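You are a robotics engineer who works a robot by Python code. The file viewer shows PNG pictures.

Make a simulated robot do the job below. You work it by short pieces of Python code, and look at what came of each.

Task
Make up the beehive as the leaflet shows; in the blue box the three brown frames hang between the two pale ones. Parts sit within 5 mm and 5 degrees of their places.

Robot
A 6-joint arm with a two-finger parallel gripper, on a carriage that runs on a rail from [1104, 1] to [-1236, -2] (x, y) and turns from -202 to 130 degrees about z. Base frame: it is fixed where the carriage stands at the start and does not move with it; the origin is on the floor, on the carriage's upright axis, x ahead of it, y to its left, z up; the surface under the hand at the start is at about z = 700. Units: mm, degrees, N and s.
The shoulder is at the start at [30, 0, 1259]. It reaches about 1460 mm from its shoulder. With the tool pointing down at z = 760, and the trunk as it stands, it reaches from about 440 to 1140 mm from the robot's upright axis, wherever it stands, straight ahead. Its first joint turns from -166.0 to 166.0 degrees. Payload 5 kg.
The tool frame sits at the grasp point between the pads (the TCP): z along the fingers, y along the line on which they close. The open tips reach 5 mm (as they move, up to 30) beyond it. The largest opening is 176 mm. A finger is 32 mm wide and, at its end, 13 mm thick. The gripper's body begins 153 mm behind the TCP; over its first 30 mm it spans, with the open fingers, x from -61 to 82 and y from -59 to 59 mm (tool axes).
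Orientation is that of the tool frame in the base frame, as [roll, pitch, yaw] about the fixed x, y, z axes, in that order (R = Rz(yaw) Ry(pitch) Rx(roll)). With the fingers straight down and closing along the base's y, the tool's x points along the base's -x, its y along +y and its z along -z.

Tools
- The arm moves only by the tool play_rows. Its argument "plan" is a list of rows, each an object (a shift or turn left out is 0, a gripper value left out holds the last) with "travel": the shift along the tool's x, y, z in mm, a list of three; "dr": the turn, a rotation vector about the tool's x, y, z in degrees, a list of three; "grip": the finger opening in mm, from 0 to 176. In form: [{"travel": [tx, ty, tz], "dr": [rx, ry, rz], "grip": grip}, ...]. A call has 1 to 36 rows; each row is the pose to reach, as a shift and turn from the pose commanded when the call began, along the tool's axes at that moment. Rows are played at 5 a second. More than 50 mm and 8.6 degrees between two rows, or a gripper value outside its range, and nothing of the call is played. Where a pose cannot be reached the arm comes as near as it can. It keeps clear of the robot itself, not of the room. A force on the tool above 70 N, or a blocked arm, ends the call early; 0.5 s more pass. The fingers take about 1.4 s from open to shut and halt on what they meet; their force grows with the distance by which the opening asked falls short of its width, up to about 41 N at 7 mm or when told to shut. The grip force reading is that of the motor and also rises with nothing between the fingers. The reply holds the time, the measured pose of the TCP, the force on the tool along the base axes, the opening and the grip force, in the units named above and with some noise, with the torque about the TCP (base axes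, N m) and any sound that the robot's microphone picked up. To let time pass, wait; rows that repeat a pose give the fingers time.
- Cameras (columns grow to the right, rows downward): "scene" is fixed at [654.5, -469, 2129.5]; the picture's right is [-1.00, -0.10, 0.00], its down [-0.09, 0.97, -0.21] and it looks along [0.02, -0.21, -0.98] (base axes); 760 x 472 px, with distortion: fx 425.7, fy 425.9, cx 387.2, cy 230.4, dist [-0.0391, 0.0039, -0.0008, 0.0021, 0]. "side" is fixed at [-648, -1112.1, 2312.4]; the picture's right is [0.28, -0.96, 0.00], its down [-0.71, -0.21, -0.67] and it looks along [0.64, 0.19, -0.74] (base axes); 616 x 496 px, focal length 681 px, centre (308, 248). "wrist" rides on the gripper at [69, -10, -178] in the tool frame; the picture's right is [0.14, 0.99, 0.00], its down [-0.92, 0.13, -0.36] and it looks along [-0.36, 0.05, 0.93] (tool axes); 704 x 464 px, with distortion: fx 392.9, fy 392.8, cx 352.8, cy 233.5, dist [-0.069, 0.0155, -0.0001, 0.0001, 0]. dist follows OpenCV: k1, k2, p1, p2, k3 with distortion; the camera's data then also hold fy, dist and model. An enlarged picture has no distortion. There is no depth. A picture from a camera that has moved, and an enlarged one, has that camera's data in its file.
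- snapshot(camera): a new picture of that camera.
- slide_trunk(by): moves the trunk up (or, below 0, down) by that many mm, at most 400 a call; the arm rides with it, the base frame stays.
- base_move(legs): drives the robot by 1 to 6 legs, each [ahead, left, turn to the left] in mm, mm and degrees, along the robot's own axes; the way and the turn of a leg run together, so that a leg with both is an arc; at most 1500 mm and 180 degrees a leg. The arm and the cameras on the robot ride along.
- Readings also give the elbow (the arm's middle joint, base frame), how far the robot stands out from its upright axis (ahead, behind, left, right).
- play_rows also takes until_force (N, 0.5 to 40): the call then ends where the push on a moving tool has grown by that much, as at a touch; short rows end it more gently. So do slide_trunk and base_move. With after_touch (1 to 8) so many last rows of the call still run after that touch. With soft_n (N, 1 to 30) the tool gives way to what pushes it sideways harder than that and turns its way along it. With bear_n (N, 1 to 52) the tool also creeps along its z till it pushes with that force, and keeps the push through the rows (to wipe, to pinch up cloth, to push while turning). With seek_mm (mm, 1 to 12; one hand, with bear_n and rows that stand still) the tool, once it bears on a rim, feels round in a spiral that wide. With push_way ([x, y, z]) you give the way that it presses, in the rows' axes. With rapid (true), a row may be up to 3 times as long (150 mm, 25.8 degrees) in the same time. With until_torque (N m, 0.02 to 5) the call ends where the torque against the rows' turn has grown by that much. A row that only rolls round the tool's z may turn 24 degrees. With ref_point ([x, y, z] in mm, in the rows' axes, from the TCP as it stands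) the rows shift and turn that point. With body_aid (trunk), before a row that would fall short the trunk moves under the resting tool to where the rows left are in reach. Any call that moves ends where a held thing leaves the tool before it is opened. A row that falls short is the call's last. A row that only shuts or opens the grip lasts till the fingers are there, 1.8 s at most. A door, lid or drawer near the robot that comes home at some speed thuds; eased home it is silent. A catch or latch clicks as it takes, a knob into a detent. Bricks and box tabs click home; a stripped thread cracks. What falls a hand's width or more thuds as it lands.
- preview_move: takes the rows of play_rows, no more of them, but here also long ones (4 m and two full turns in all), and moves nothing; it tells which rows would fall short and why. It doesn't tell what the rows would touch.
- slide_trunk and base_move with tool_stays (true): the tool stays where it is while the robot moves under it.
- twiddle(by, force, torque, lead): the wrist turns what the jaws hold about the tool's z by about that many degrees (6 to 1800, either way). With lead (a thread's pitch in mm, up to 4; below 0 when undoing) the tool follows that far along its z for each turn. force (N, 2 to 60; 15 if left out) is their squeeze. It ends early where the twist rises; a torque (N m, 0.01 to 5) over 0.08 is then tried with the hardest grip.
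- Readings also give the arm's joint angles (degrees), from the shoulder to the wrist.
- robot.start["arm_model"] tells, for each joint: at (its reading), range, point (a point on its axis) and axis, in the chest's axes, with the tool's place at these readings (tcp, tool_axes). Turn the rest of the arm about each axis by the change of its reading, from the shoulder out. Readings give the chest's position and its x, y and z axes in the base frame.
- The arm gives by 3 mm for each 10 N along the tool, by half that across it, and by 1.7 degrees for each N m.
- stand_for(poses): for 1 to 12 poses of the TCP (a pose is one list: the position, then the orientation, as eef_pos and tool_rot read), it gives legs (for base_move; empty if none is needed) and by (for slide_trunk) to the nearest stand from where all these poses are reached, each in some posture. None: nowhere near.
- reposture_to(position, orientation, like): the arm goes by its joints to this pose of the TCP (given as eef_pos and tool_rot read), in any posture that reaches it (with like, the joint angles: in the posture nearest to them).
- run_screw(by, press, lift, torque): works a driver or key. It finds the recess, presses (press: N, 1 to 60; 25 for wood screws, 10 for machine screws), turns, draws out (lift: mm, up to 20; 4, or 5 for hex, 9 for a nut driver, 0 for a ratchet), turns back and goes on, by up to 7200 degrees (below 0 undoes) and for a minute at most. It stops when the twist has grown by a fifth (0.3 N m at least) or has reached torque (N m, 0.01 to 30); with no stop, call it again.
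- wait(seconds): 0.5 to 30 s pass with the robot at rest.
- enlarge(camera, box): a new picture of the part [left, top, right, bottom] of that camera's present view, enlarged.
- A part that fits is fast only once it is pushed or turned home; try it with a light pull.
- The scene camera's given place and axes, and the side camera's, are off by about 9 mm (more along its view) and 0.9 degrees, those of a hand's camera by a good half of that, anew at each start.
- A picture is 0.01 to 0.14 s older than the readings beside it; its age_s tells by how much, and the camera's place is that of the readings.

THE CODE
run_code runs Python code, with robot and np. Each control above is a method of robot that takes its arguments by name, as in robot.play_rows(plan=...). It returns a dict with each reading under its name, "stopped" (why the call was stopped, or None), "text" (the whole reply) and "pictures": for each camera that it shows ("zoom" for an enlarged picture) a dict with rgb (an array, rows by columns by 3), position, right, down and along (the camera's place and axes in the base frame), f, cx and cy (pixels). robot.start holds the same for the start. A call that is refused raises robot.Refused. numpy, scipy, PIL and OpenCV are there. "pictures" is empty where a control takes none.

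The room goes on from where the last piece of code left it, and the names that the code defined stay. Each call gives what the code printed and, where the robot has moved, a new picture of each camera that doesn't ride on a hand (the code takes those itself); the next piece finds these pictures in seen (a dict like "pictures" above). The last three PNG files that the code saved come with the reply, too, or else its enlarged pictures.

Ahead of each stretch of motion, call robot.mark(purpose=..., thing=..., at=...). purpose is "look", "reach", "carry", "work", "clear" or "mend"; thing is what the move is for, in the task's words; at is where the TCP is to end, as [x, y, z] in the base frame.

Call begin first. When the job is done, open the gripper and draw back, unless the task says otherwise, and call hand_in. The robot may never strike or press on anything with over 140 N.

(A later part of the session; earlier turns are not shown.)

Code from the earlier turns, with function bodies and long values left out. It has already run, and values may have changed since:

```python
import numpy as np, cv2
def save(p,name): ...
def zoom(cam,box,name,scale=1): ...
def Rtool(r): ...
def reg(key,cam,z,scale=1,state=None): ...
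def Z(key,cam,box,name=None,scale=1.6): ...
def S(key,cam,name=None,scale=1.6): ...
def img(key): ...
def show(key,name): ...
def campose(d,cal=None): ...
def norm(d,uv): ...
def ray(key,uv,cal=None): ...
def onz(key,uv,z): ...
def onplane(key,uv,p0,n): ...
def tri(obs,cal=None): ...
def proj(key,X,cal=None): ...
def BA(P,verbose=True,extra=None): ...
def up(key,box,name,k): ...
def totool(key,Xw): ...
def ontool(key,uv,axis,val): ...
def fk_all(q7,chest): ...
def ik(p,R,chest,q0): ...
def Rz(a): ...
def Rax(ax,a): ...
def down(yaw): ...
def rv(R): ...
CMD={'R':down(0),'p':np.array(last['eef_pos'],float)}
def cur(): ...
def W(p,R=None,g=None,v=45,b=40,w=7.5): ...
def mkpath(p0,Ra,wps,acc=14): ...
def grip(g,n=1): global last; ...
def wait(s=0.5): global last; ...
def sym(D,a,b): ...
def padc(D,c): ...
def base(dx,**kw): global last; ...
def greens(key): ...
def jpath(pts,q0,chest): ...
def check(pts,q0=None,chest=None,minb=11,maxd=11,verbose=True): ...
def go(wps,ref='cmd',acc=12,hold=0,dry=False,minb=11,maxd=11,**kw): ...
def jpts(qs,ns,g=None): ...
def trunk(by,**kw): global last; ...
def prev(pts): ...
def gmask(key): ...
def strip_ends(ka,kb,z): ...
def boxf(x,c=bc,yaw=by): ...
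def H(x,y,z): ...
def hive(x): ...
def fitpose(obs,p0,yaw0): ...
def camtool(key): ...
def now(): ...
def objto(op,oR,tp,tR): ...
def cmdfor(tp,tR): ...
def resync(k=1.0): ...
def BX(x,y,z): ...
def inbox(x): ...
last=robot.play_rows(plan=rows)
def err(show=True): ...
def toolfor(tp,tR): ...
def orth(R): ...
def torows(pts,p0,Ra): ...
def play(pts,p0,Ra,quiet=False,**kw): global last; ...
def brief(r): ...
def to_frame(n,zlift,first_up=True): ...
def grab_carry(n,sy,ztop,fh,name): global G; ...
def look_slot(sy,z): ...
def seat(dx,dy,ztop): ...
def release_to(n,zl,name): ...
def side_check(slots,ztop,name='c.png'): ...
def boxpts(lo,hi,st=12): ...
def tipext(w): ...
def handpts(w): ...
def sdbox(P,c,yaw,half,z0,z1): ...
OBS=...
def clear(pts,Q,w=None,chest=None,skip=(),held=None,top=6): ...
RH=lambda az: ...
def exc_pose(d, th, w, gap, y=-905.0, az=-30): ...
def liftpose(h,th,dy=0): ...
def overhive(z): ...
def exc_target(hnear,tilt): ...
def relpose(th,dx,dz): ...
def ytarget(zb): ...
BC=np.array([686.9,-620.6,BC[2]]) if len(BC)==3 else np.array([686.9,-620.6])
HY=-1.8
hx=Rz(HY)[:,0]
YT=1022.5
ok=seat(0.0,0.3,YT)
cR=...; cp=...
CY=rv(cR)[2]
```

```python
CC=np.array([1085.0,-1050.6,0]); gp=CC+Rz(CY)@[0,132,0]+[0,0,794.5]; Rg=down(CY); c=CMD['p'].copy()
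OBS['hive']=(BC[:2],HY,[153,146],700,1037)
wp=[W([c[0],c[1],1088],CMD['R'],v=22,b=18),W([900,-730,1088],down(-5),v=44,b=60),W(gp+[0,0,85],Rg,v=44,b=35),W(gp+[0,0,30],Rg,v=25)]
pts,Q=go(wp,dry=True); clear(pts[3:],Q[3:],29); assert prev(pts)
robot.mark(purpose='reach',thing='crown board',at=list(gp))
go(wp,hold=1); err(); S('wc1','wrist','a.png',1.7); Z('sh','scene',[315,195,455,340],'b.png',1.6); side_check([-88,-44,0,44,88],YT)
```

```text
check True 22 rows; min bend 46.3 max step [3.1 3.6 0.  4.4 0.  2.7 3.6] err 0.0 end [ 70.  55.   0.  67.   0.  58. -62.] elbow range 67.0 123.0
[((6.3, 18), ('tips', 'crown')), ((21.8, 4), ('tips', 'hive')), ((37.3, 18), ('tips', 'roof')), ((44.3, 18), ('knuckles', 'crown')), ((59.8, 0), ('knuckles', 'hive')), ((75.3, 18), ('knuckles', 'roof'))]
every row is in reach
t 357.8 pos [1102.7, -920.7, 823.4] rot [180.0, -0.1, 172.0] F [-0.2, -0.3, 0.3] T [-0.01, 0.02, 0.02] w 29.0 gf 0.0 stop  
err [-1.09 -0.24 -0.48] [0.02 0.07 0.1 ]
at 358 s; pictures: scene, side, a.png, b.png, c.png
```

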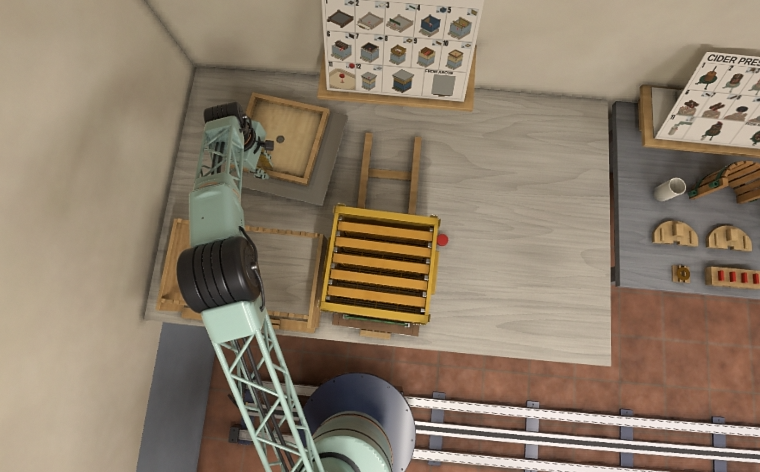

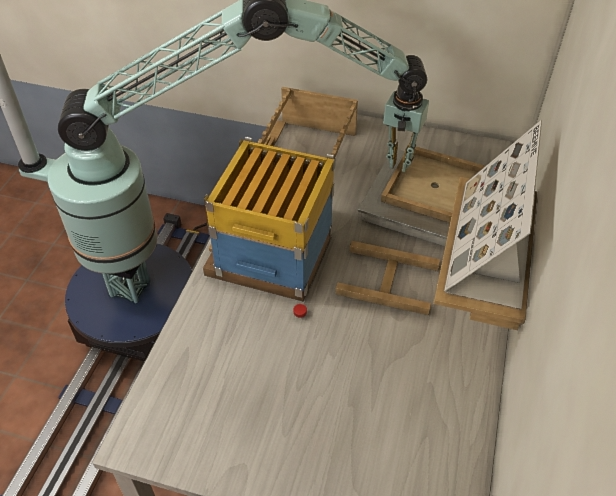

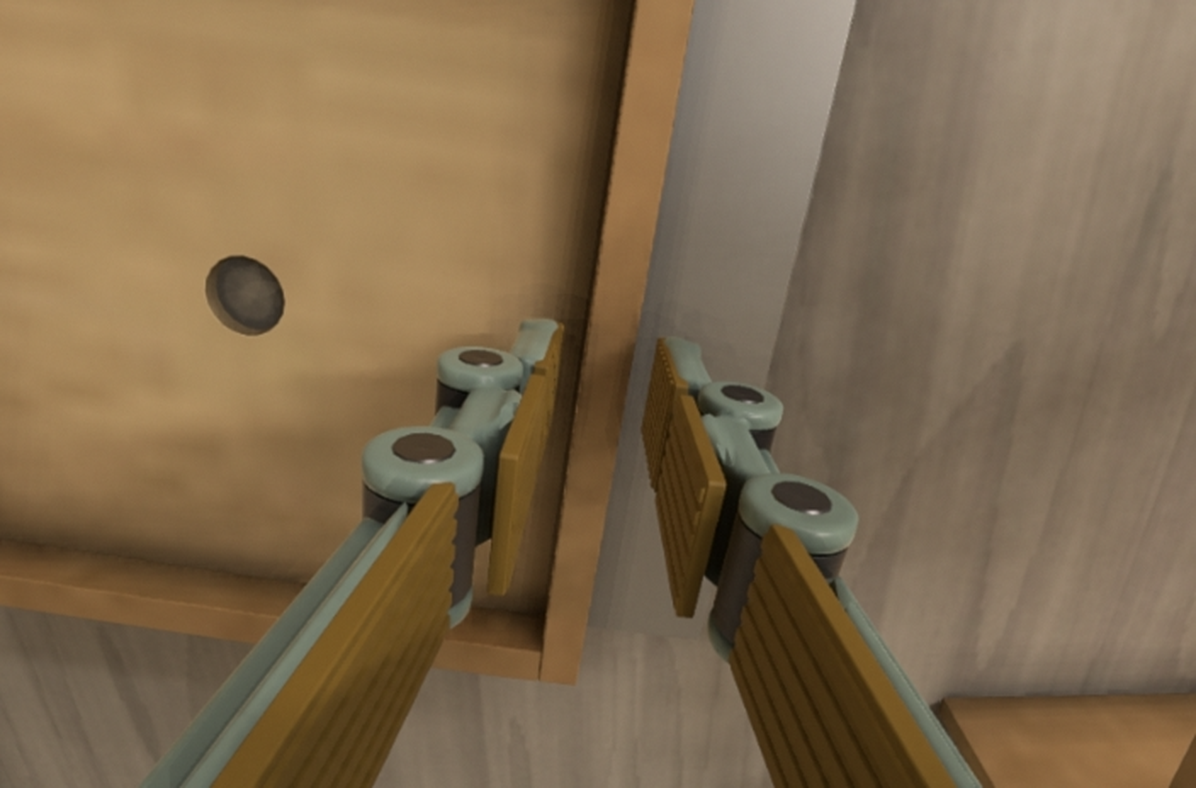

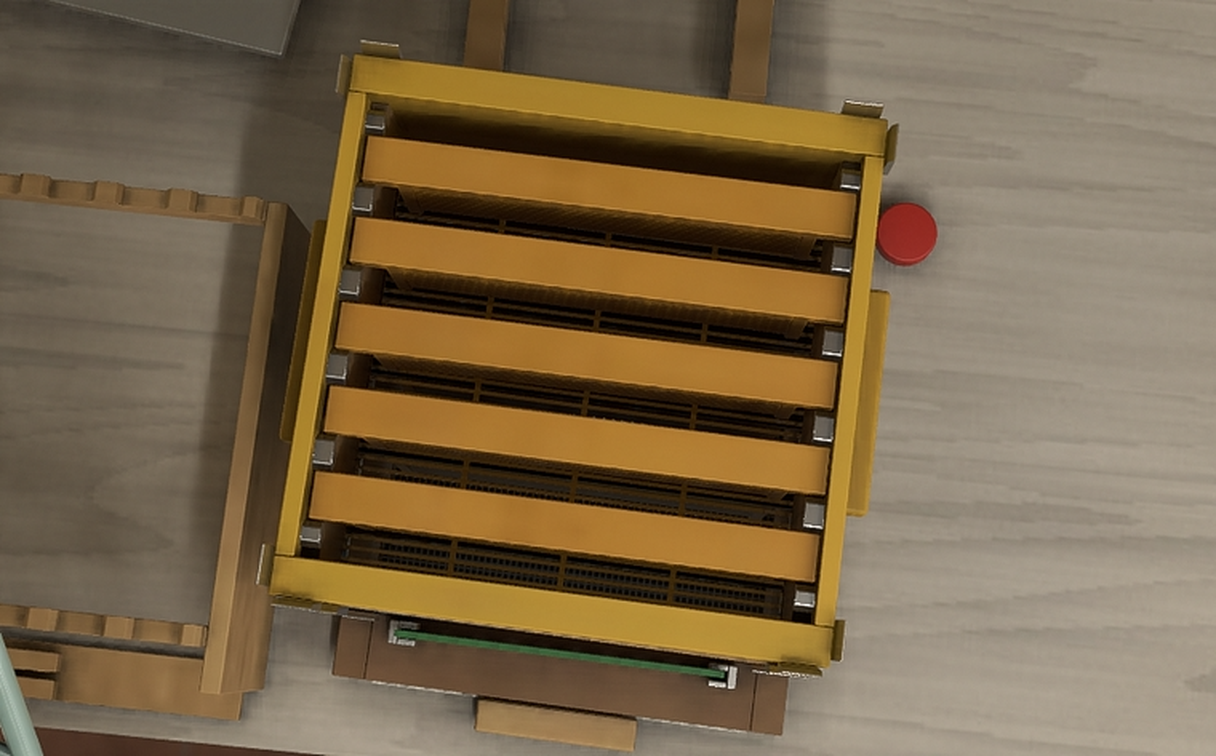

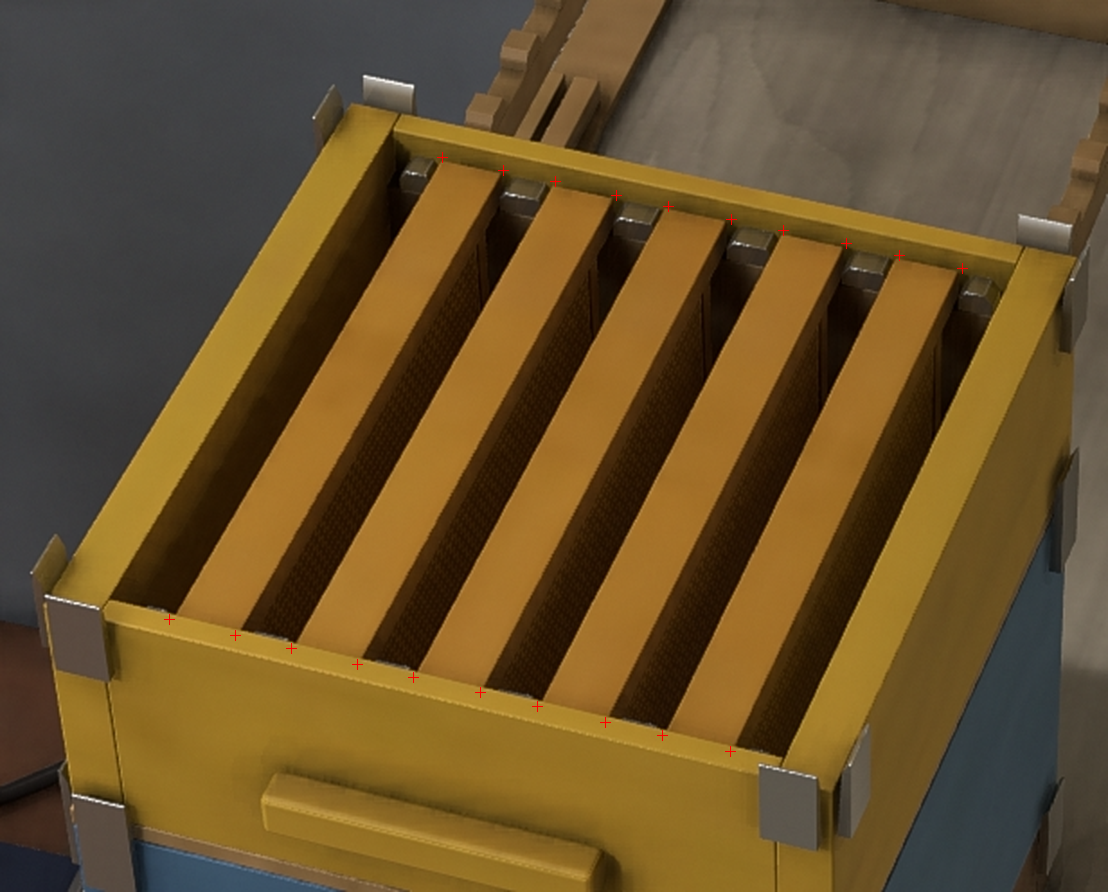

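```python
r=go([W(gp+[0,0,8],Rg,v=10,b=3),W(gp+[0,0,-1],Rg,v=3)],until_force=4,acc=5); err()
grip(0); assert 13<last['grip_width']<19
pm,Rm=now(); CG=dict(p=Rm.T@(CC+[0,0,757.5]-pm),R=Rm.T@Rz(CY)); print(CG['p'])
robot.mark(purpose='carry',thing='crown board',at=list(BX(0,132,YT+37)))
c=CMD['p'].copy()
go([W(c+[0,0,20],CMD['R'],v=5,b=8),W(c+[0,8,75],CMD['R'],v=16)],acc=4,hold=2); err()
S('wc2','wrist','a.png',1.7); Z('dc2','side',[345,105,490,260],'b.png',1.8)
```

```text
t 359.7 pos [1102.9, -919.8, 794.9] rot [180.0, 0.0, 172.0] F [-0.4, -1.3, 0.3] T [0.0, -0.01, -0.01] w 29.0 gf 0.0 stop  
err [-0.01 -0.38  1.03] [0.01 0.01 0.1 ]
t 360.5 pos [1103.5, -920.1, 793.4] rot [180.0, 0.0, 172.0] F [-0.2, 0.2, -0.2] T [0.01, 0.03, -0.03] w 16.2 gf 40.6 stop  ['mean force: [-0.05, 0.81, -0.17]']
[  -0.76 -132.2    37.06]
t 363.2 pos [1105.0, -911.4, 868.2] rot [179.7, 0.1, 171.9] F [1.2, -0.8, -4.0] T [0.57, -0.1, 0.0] w 16.2 gf 40.7 stop  ['mean force: [0.31, 0.55, -4.19]']
err [0.7  0.71 0.25] [ 0.31 -0.16  0.05]
at 363 s; pictures: scene, side, a.png, b.png
```

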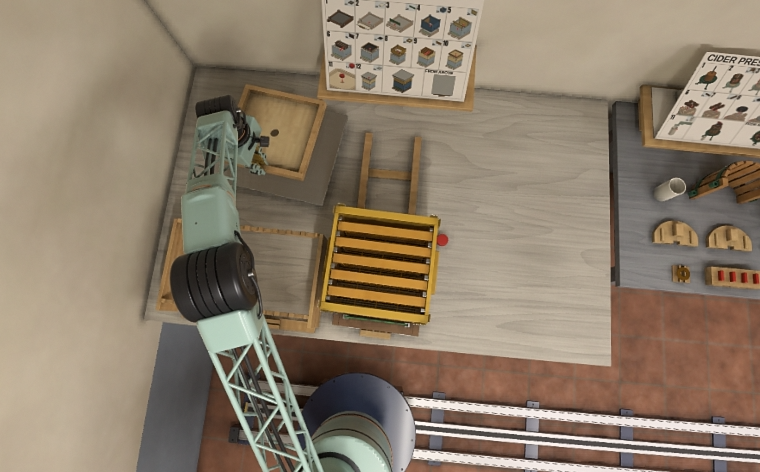

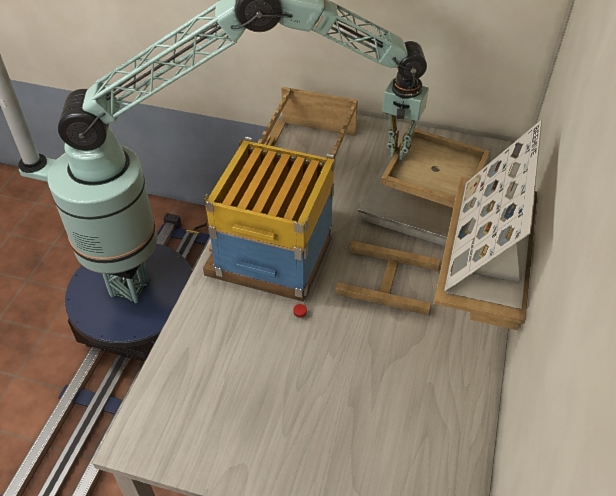

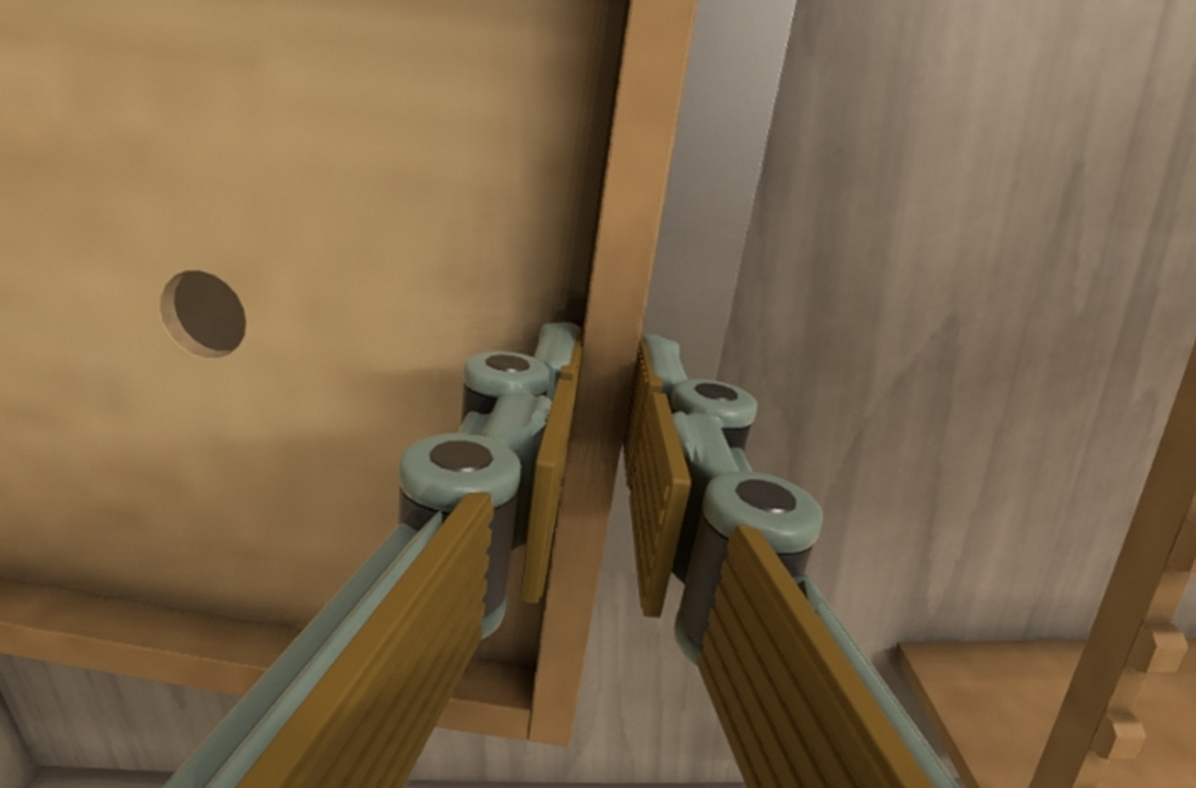

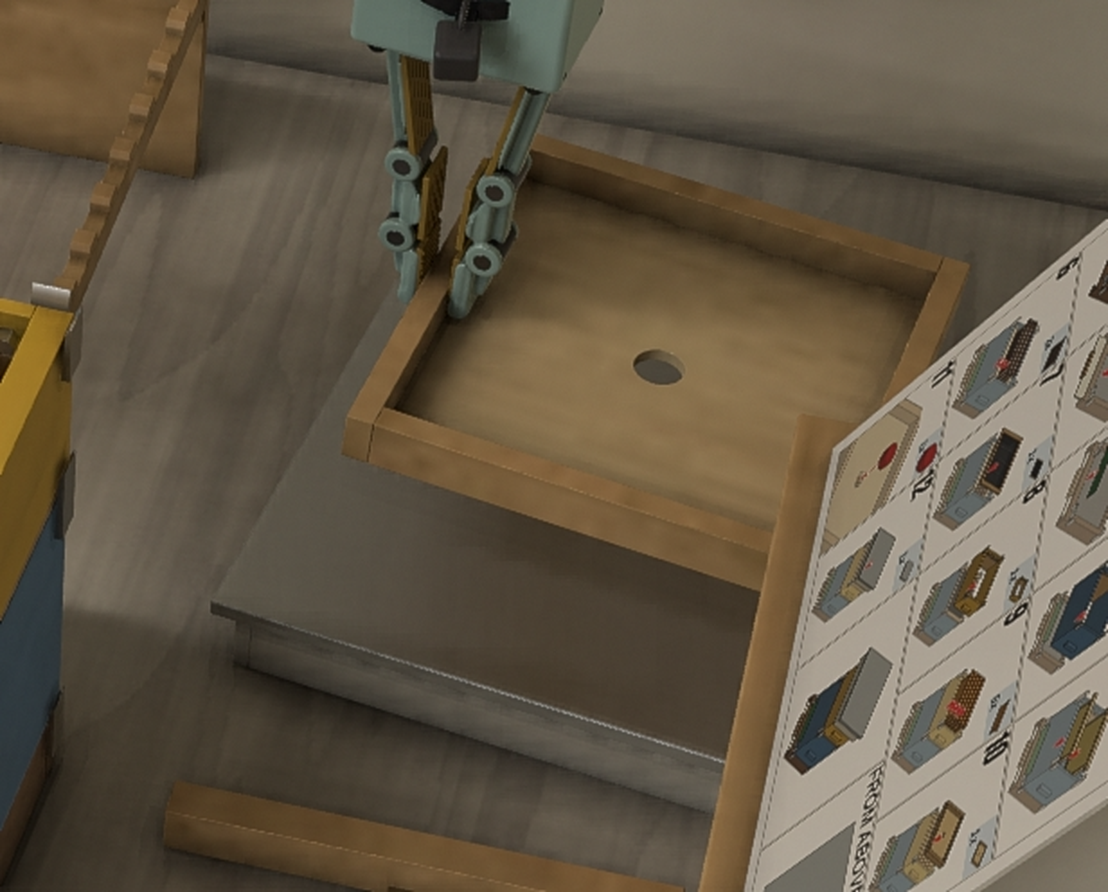

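```python
print('hole in tool',ontool('wc2',(203,313),2,29.5), 'side',onz('dc2',(659,367),839))
OBS.pop('crown')
held=CG['p']+boxpts([-140,-140,-6],[140,140,30],20)@CG['R'].T
Rt=Rax(hx,-0.8)@down(HY); pt=BX(0,0,YT+32)-down(HY)@CG['p']; c=CMD['p'].copy()
wp=[W([1085,-790,960],down(CY+1),v=32,b=50),W([1010,-690,1125],down(CY+3),v=34,b=45),W(pt+[0,0,26],Rt,v=34,b=20),W(pt,Rt,v=12)]
pts,Q=go(wp,dry=True,acc=6); clear(pts,Q,16,held=held); assert prev(pts)
go(wp,acc=6,hold=2); err()
Z('sc3','scene',[310,185,460,340],'a.png',1.6); Z('dc3','side',[190,105,350,275],'b.png',1.8); S('wc3','wrist','c.png',1.7)
```

```text
hole in tool [   3.33 -130.88   29.5 ] side [ 1082.15 -1042.83   839.  ]
check True 28 rows; min bend 50.8 max step [3.  2.9 0.  3.6 0.  1.6 3.4] err 0.0 end [ 99.   4.   0. 124.   0.  51. -98.] elbow range 68.0 124.0
[((11.4, 27), ('held', 'hive')), ((25.8, 4), ('held', 'shelf')), ((26.3, 27), ('tips', 'hive')), ((64.8, 27), ('knuckles', 'hive')), ((69.8, 0), ('held', 'roof')), ((71.9, 3), ('held', 'leaflet'))]
every row is in reach
t 369.5 pos [690.4, -488.3, 1091.8] rot [-179.1, 0.0, 178.3] F [-0.2, -0.6, -4.4] T [0.6, -0.03, -0.01] w 16.2 gf 41.0 stop  ['mean force: [0.07, 0.11, -5.01]']
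err [0.36 0.39 0.68] [-0.07 -0.01  0.09]
at 370 s; pictures: scene, side, a.png, b.png, c.png
```

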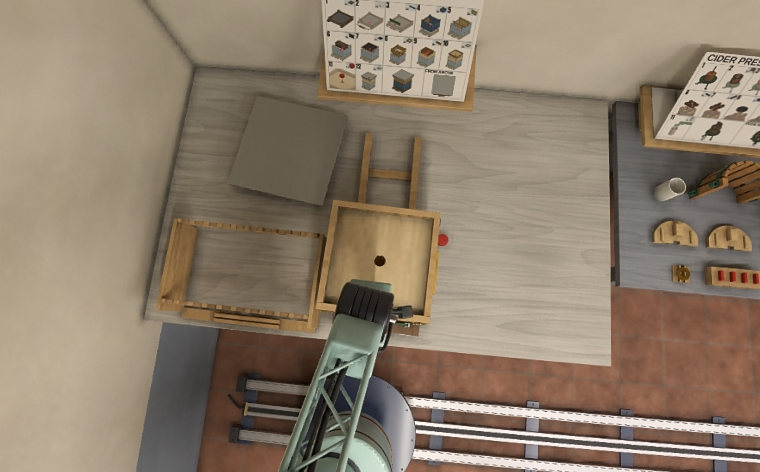

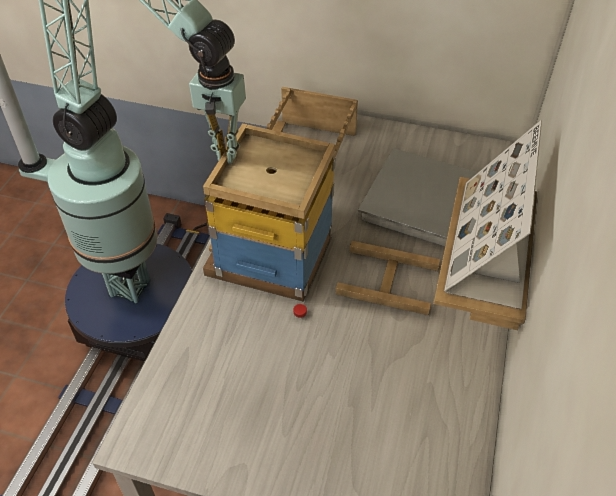

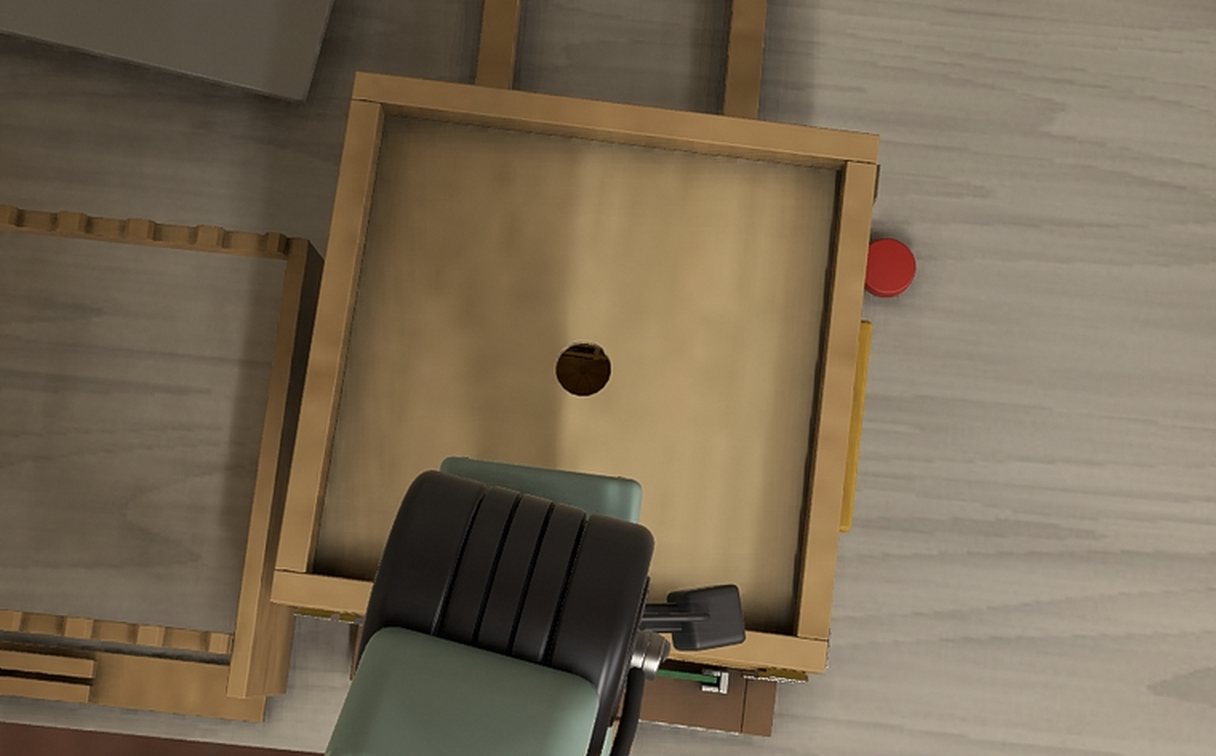

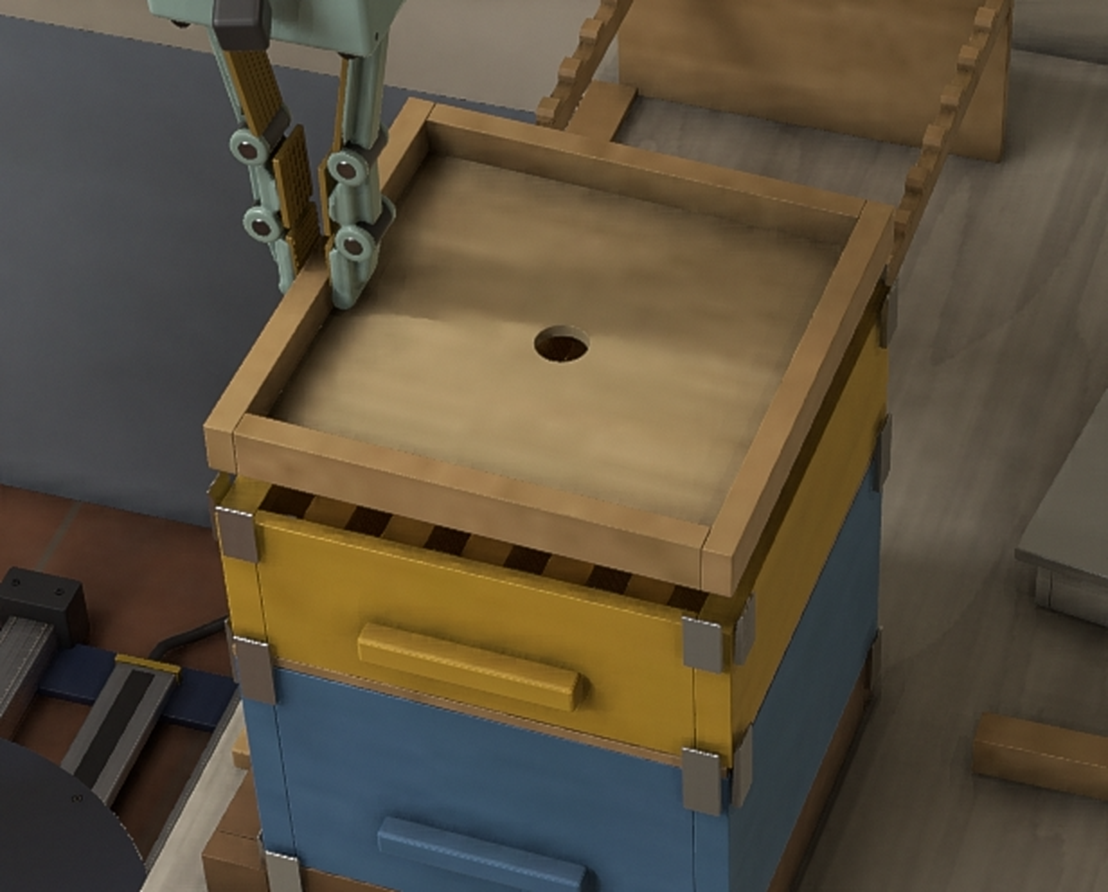

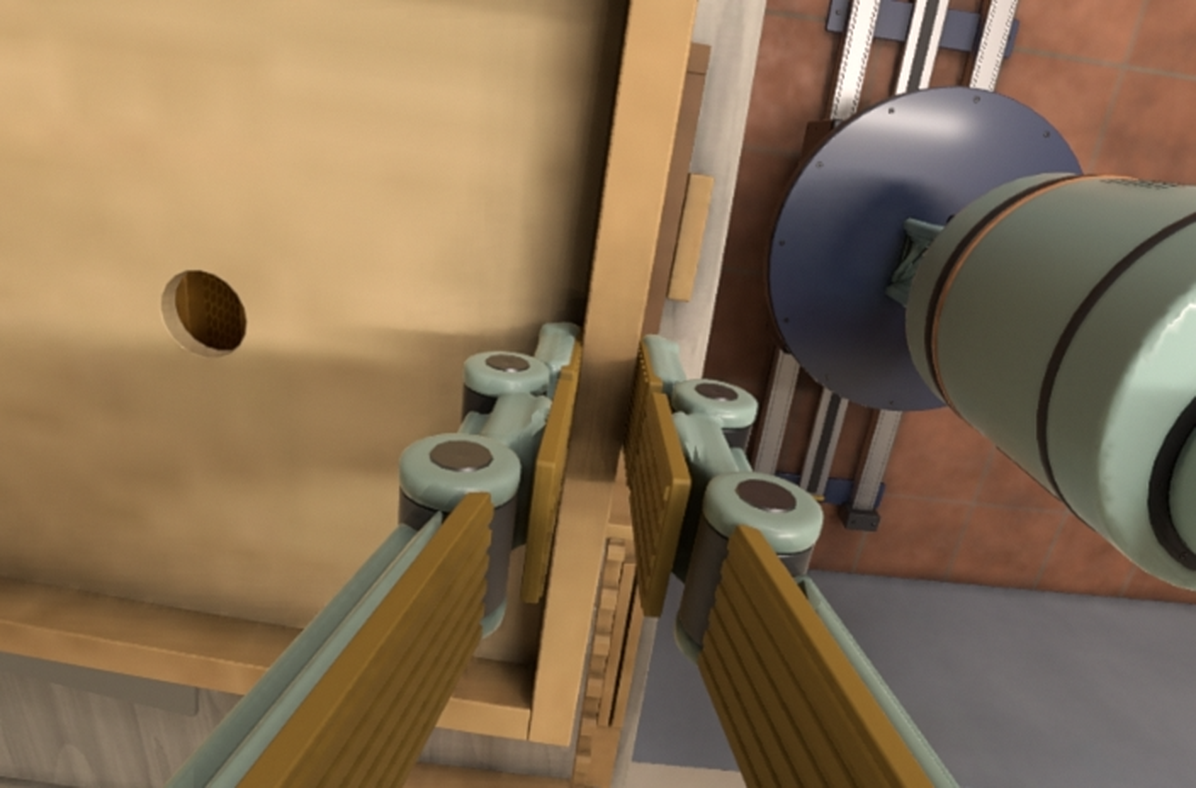

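```python
for hc in (28,30):
    obs=[('sc3',(357,71),(140,-140,hc)),('sc3',(879,135),(-140,-140,hc)),('sc3',(826,673),(-140,140,hc)),('sc3',(271,601),(140,140,hc)),('sc3',(583.5,369),(0,0,8)),
     ('dc3',(409,97),(140,140,hc)),('dc3',(893,207),(140,-140,hc)),('dc3',(733,556),(-140,-140,hc)),('dc3',(204,427),(-140,140,hc)),('dc3',(732,597),(-140,-140,0)),('dc3',(208,467),(-140,140,0)),('dc3',(561,343),(0,0,8))]
    op,oR=fitpose(obs,[686,-620,1050],-2); print(hc,inbox(op),rv(Rz(-HY)@oR))
for sx,sy in ((1,1),(1,-1),(-1,1),(-1,-1)): print(sx,sy,inbox(op+oR@[140*sx,140*sy,0]))
```

```text
res [1.1 1.9 1.5 2.1 0.7 0.8 2.5 1.  0.4 0.4 0.9 1.5]
28 [   0.73    0.53 1052.6 ] [ 1.32 -0.22  0.13]
res [1.1 1.9 1.5 2.1 0.9 0.5 2.7 0.8 2.4 1.4 1.4 1.3]
30 [   0.73    0.59 1051.31] [ 1.39 -0.05  0.13]
1 1 [ 140.42  140.86 1054.83]
1 -1 [ 141.04 -139.06 1048.06]
-1 1 [-139.58  140.24 1054.56]
-1 -1 [-138.96 -139.67 1047.8 ]
at 370 s; pictures: none, as the robot has not moved
```

```python
op=op+[0,0,1.2]
p1,R1=objto(op,oR,BX(0,0,YT+20),Rax(hx,0.35)@Rz(HY))
r=go([W(p1,R1,v=5,w=0.8,b=3),W(p1+[0,0,-24],R1,v=3.5)],acc=3,until_force=6); err()
print('board bottom',op[2]+(cur()[0][2]-1091.8))
Z('sc4','scene',[310,185,460,340],'a.png',1.6); Z('dc4','side',[190,105,350,275],'b.png',1.8)
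print('plug',tri([('wp1',(628,437)),('sb4',(941,201))]),tri([('wy1',(1043,404)),('sb4',(941,201))]))
Z('dp1','side',[280,293,320,327],'c.png',1.8)
```

```text
t 372.2 pos [689.9, -487.5, 1060.8] rot [-178.1, -0.1, 178.1] F [0.2, 0.4, -1.4] T [0.45, 0.56, -0.02] w 16.2 gf 40.7 stop stopped in row 11: the force on the tool changed by as much  
err [0.35 0.31 0.68] [-0.08  0.    0.02]
board bottom 1021.5143303462819
plug (array([ 494.45, -759.02,  721.41]), [1.8, 1.8]) (array([ 494.85, -757.26,  719.78]), [1.8, 1.8])
at 372 s; pictures: scene, side, a.png, b.png, c.png
```

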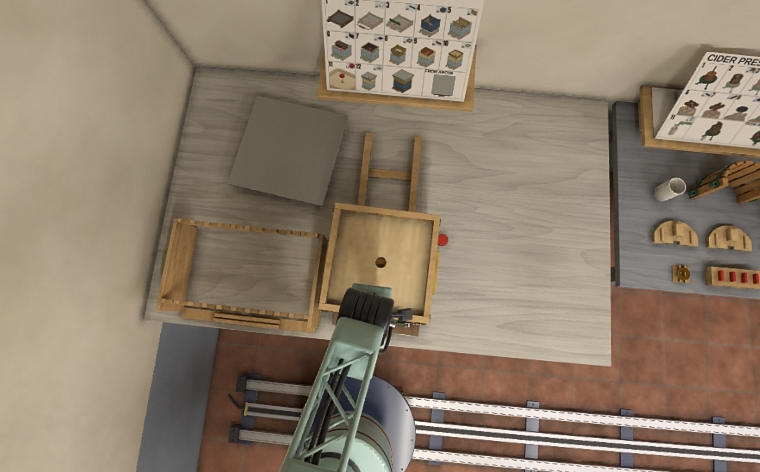

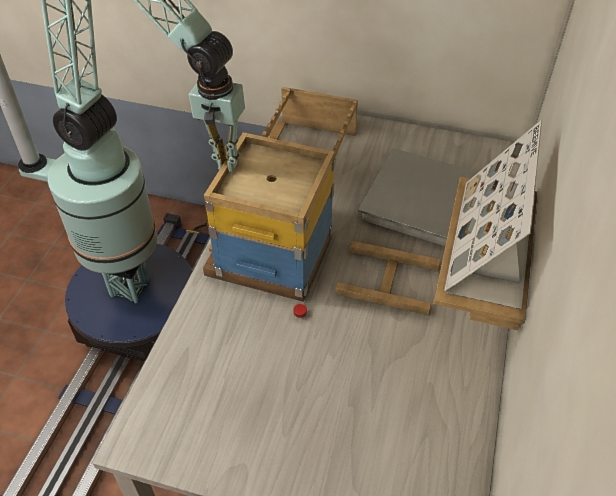

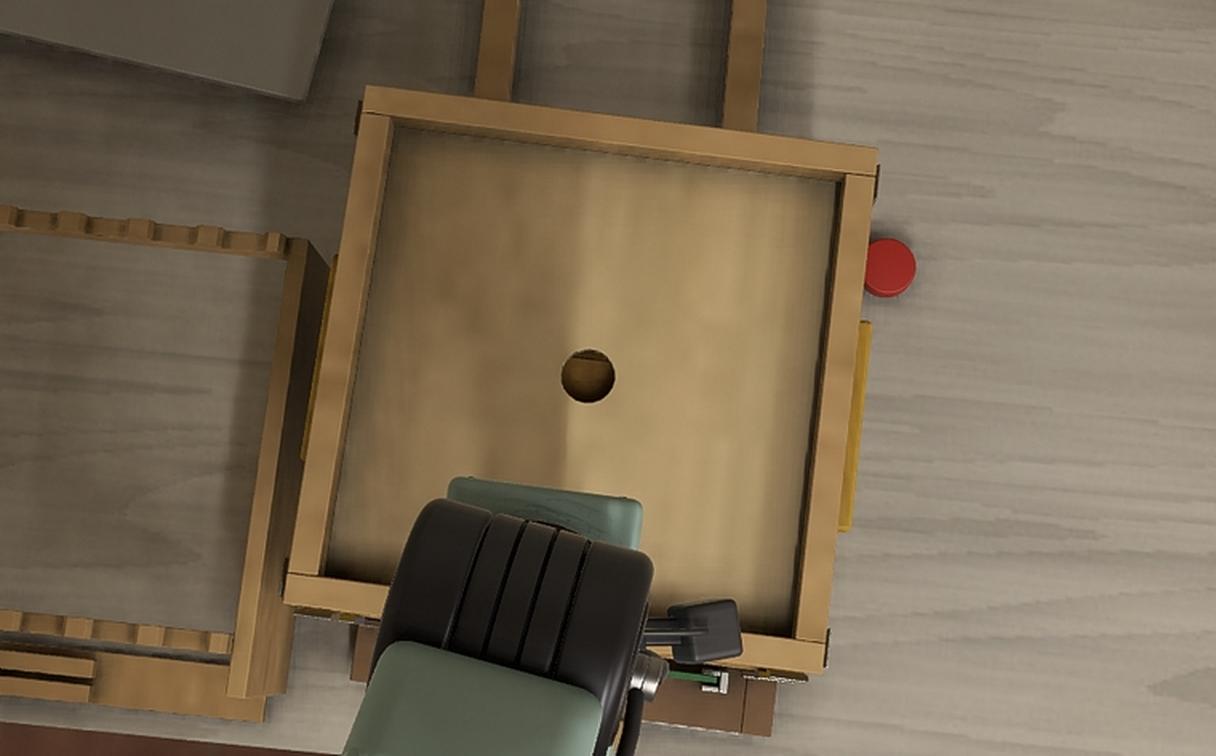

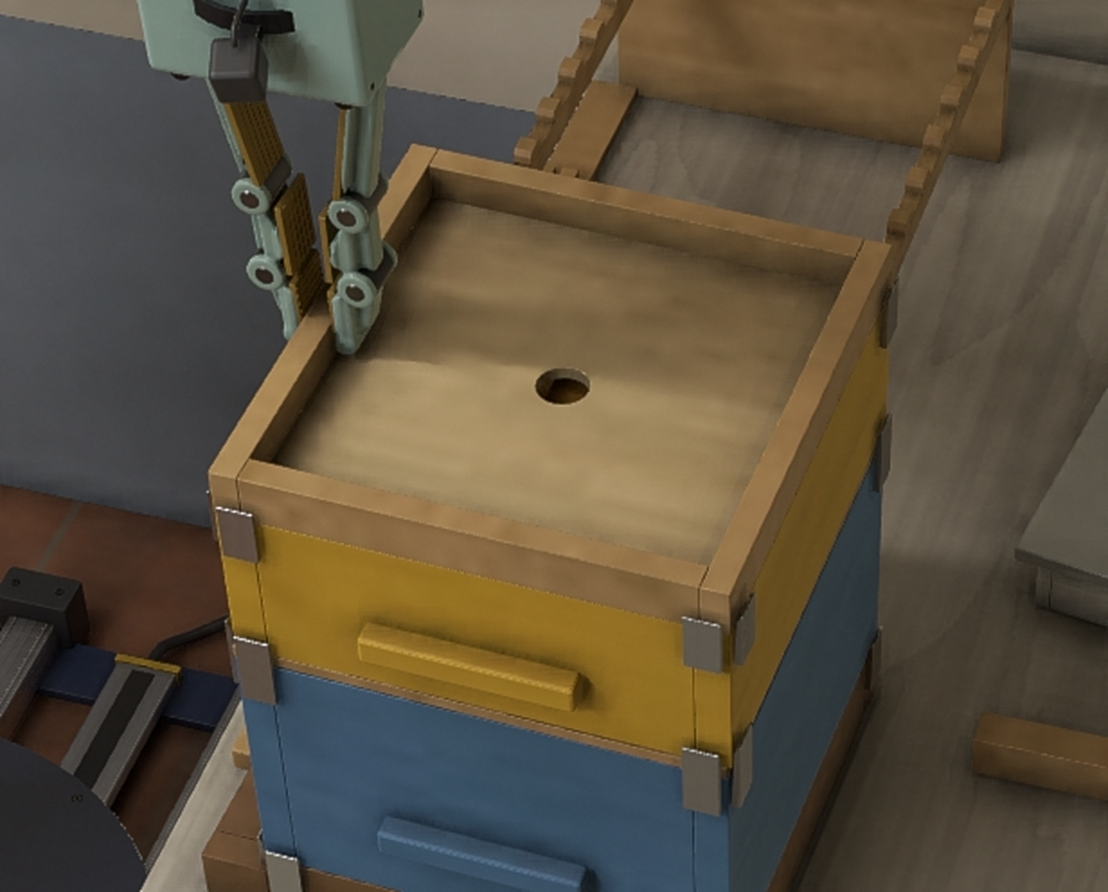

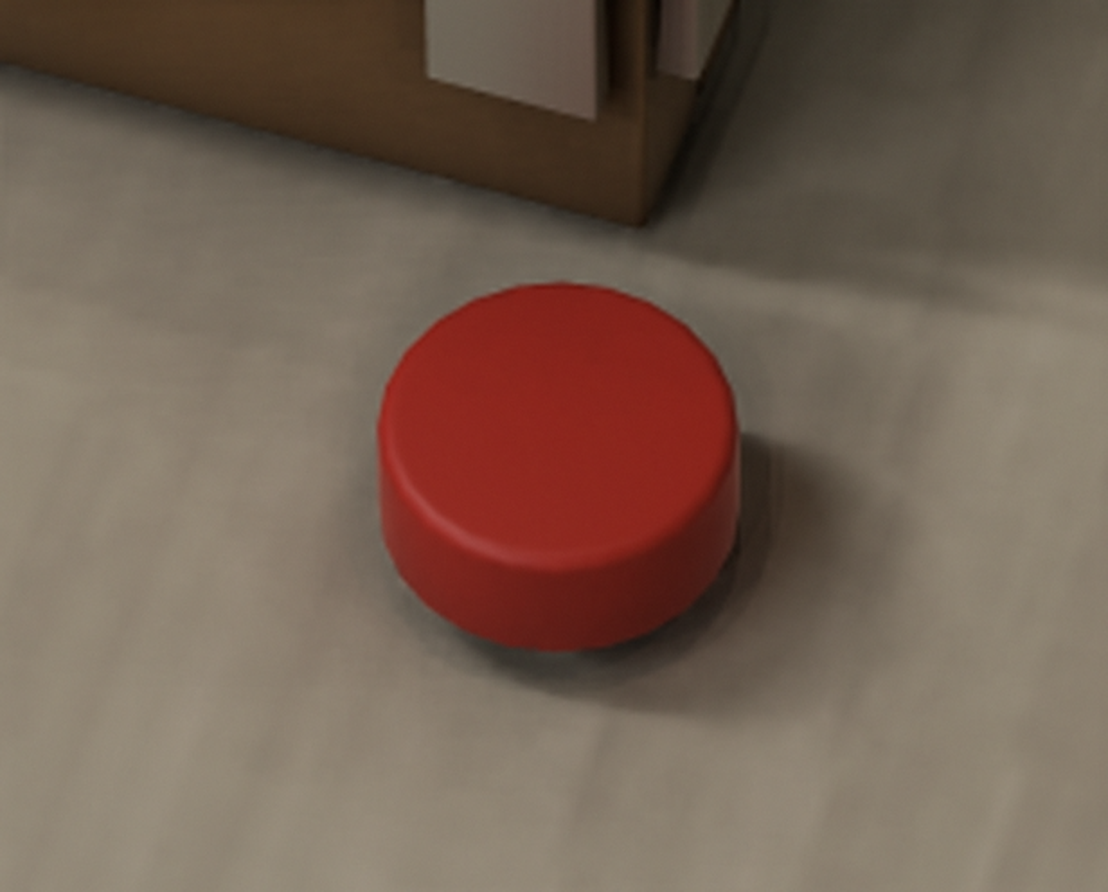

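```python
print(tri([('dp1',(559,426)),('sb4',(941,201))]))
PL=tri([('dp1',(559,426)),('sb4',(941,201)),('wp1',(628,437))])[0]; print(PL)
OBS['hive']=(BC[:2],HY,[153,146],700,1052)
Rp=Rax([0,1,0],-12)@down(0); print(Rp[:,2])
tipz=713.0; gp=np.array([PL[0],PL[1],tipz+5])+Rp[:,2]*(5/np.cos(np.radians(12))-30); print(gp)
c=CMD['p'].copy(); pre=gp-Rp[:,2]*32
wp=[W([c[0],c[1],1110],down(HY),v=18,b=16),W([480,-620,1120],Rp,g=58,v=44,b=60),W(gp-Rp[:,2]*200,Rp,v=44,b=50),W(pre,Rp,v=36)]
pts,Q=go(wp+[W(gp,Rp,v=8)],dry=True); clear(pts[4:],Q[4:],29,skip=('plug',),top=8); assert prev(pts)
robot.mark(purpose='clear',thing='crown board',at=[c[0],c[1],1110])
grip(28)
robot.mark(purpose='reach',thing='red plug',at=list(gp))
go(wp,hold=1); err(); S('wp2','wrist','c.png',1.7); Z('sc5','scene',[310,185,460,340],'a.png',1.6); Z('dc5','side',[190,105,350,275],'b.png',1.8)
```

```text
(array([ 496.18, -758.06,  722.3 ]), [0.2, 0.2])
[ 494.73 -758.27  722.8 ]
[ 0.21  0.   -0.98]
[ 489.56 -758.27  742.34]
check True 25 rows; min bend 42.2 max step [3.9 3.9 0.  5.  2.1 3.1 5.3] err 0.0 end [ 115.   50.    0.   94.   16.   42. -128.] elbow range 88.0 126.0
[((8.6, 20), ('tips', 'table')), ((12.3, 20), ('body', 'hive')), ((19.1, 20), ('tips', 'hive')), ((22.3, 20), ('wrist', 'hive')), ((24.5, 20), ('knuckles', 'hive')), ((44.3, 20), ('fore', 'hive')), ((45.2, 20), ('knuckles', 'table')), ((177.6, 20), ('body', 'table'))]
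every row is in reach
t 372.9 pos [689.9, -488.7, 1061.3] rot [-178.2, -0.1, 178.1] F [0.3, -0.4, -0.3] T [0.05, 0.0, -0.01] w 27.4 gf 0.0 stop  ['mean force: [0.0, 0.11, -0.83]']
t 377.7 pos [482.0, -758.4, 773.0] rot [-179.8, 12.1, -179.9] F [0.6, 0.4, 1.9] T [-0.03, -0.02, -0.01] w 58.5 gf 0.1 stop  
err [-0.7   0.76 -0.35] [-0.15 -0.16  0.08]
at 378 s; pictures: scene, side, c.png, a.png, b.png
```

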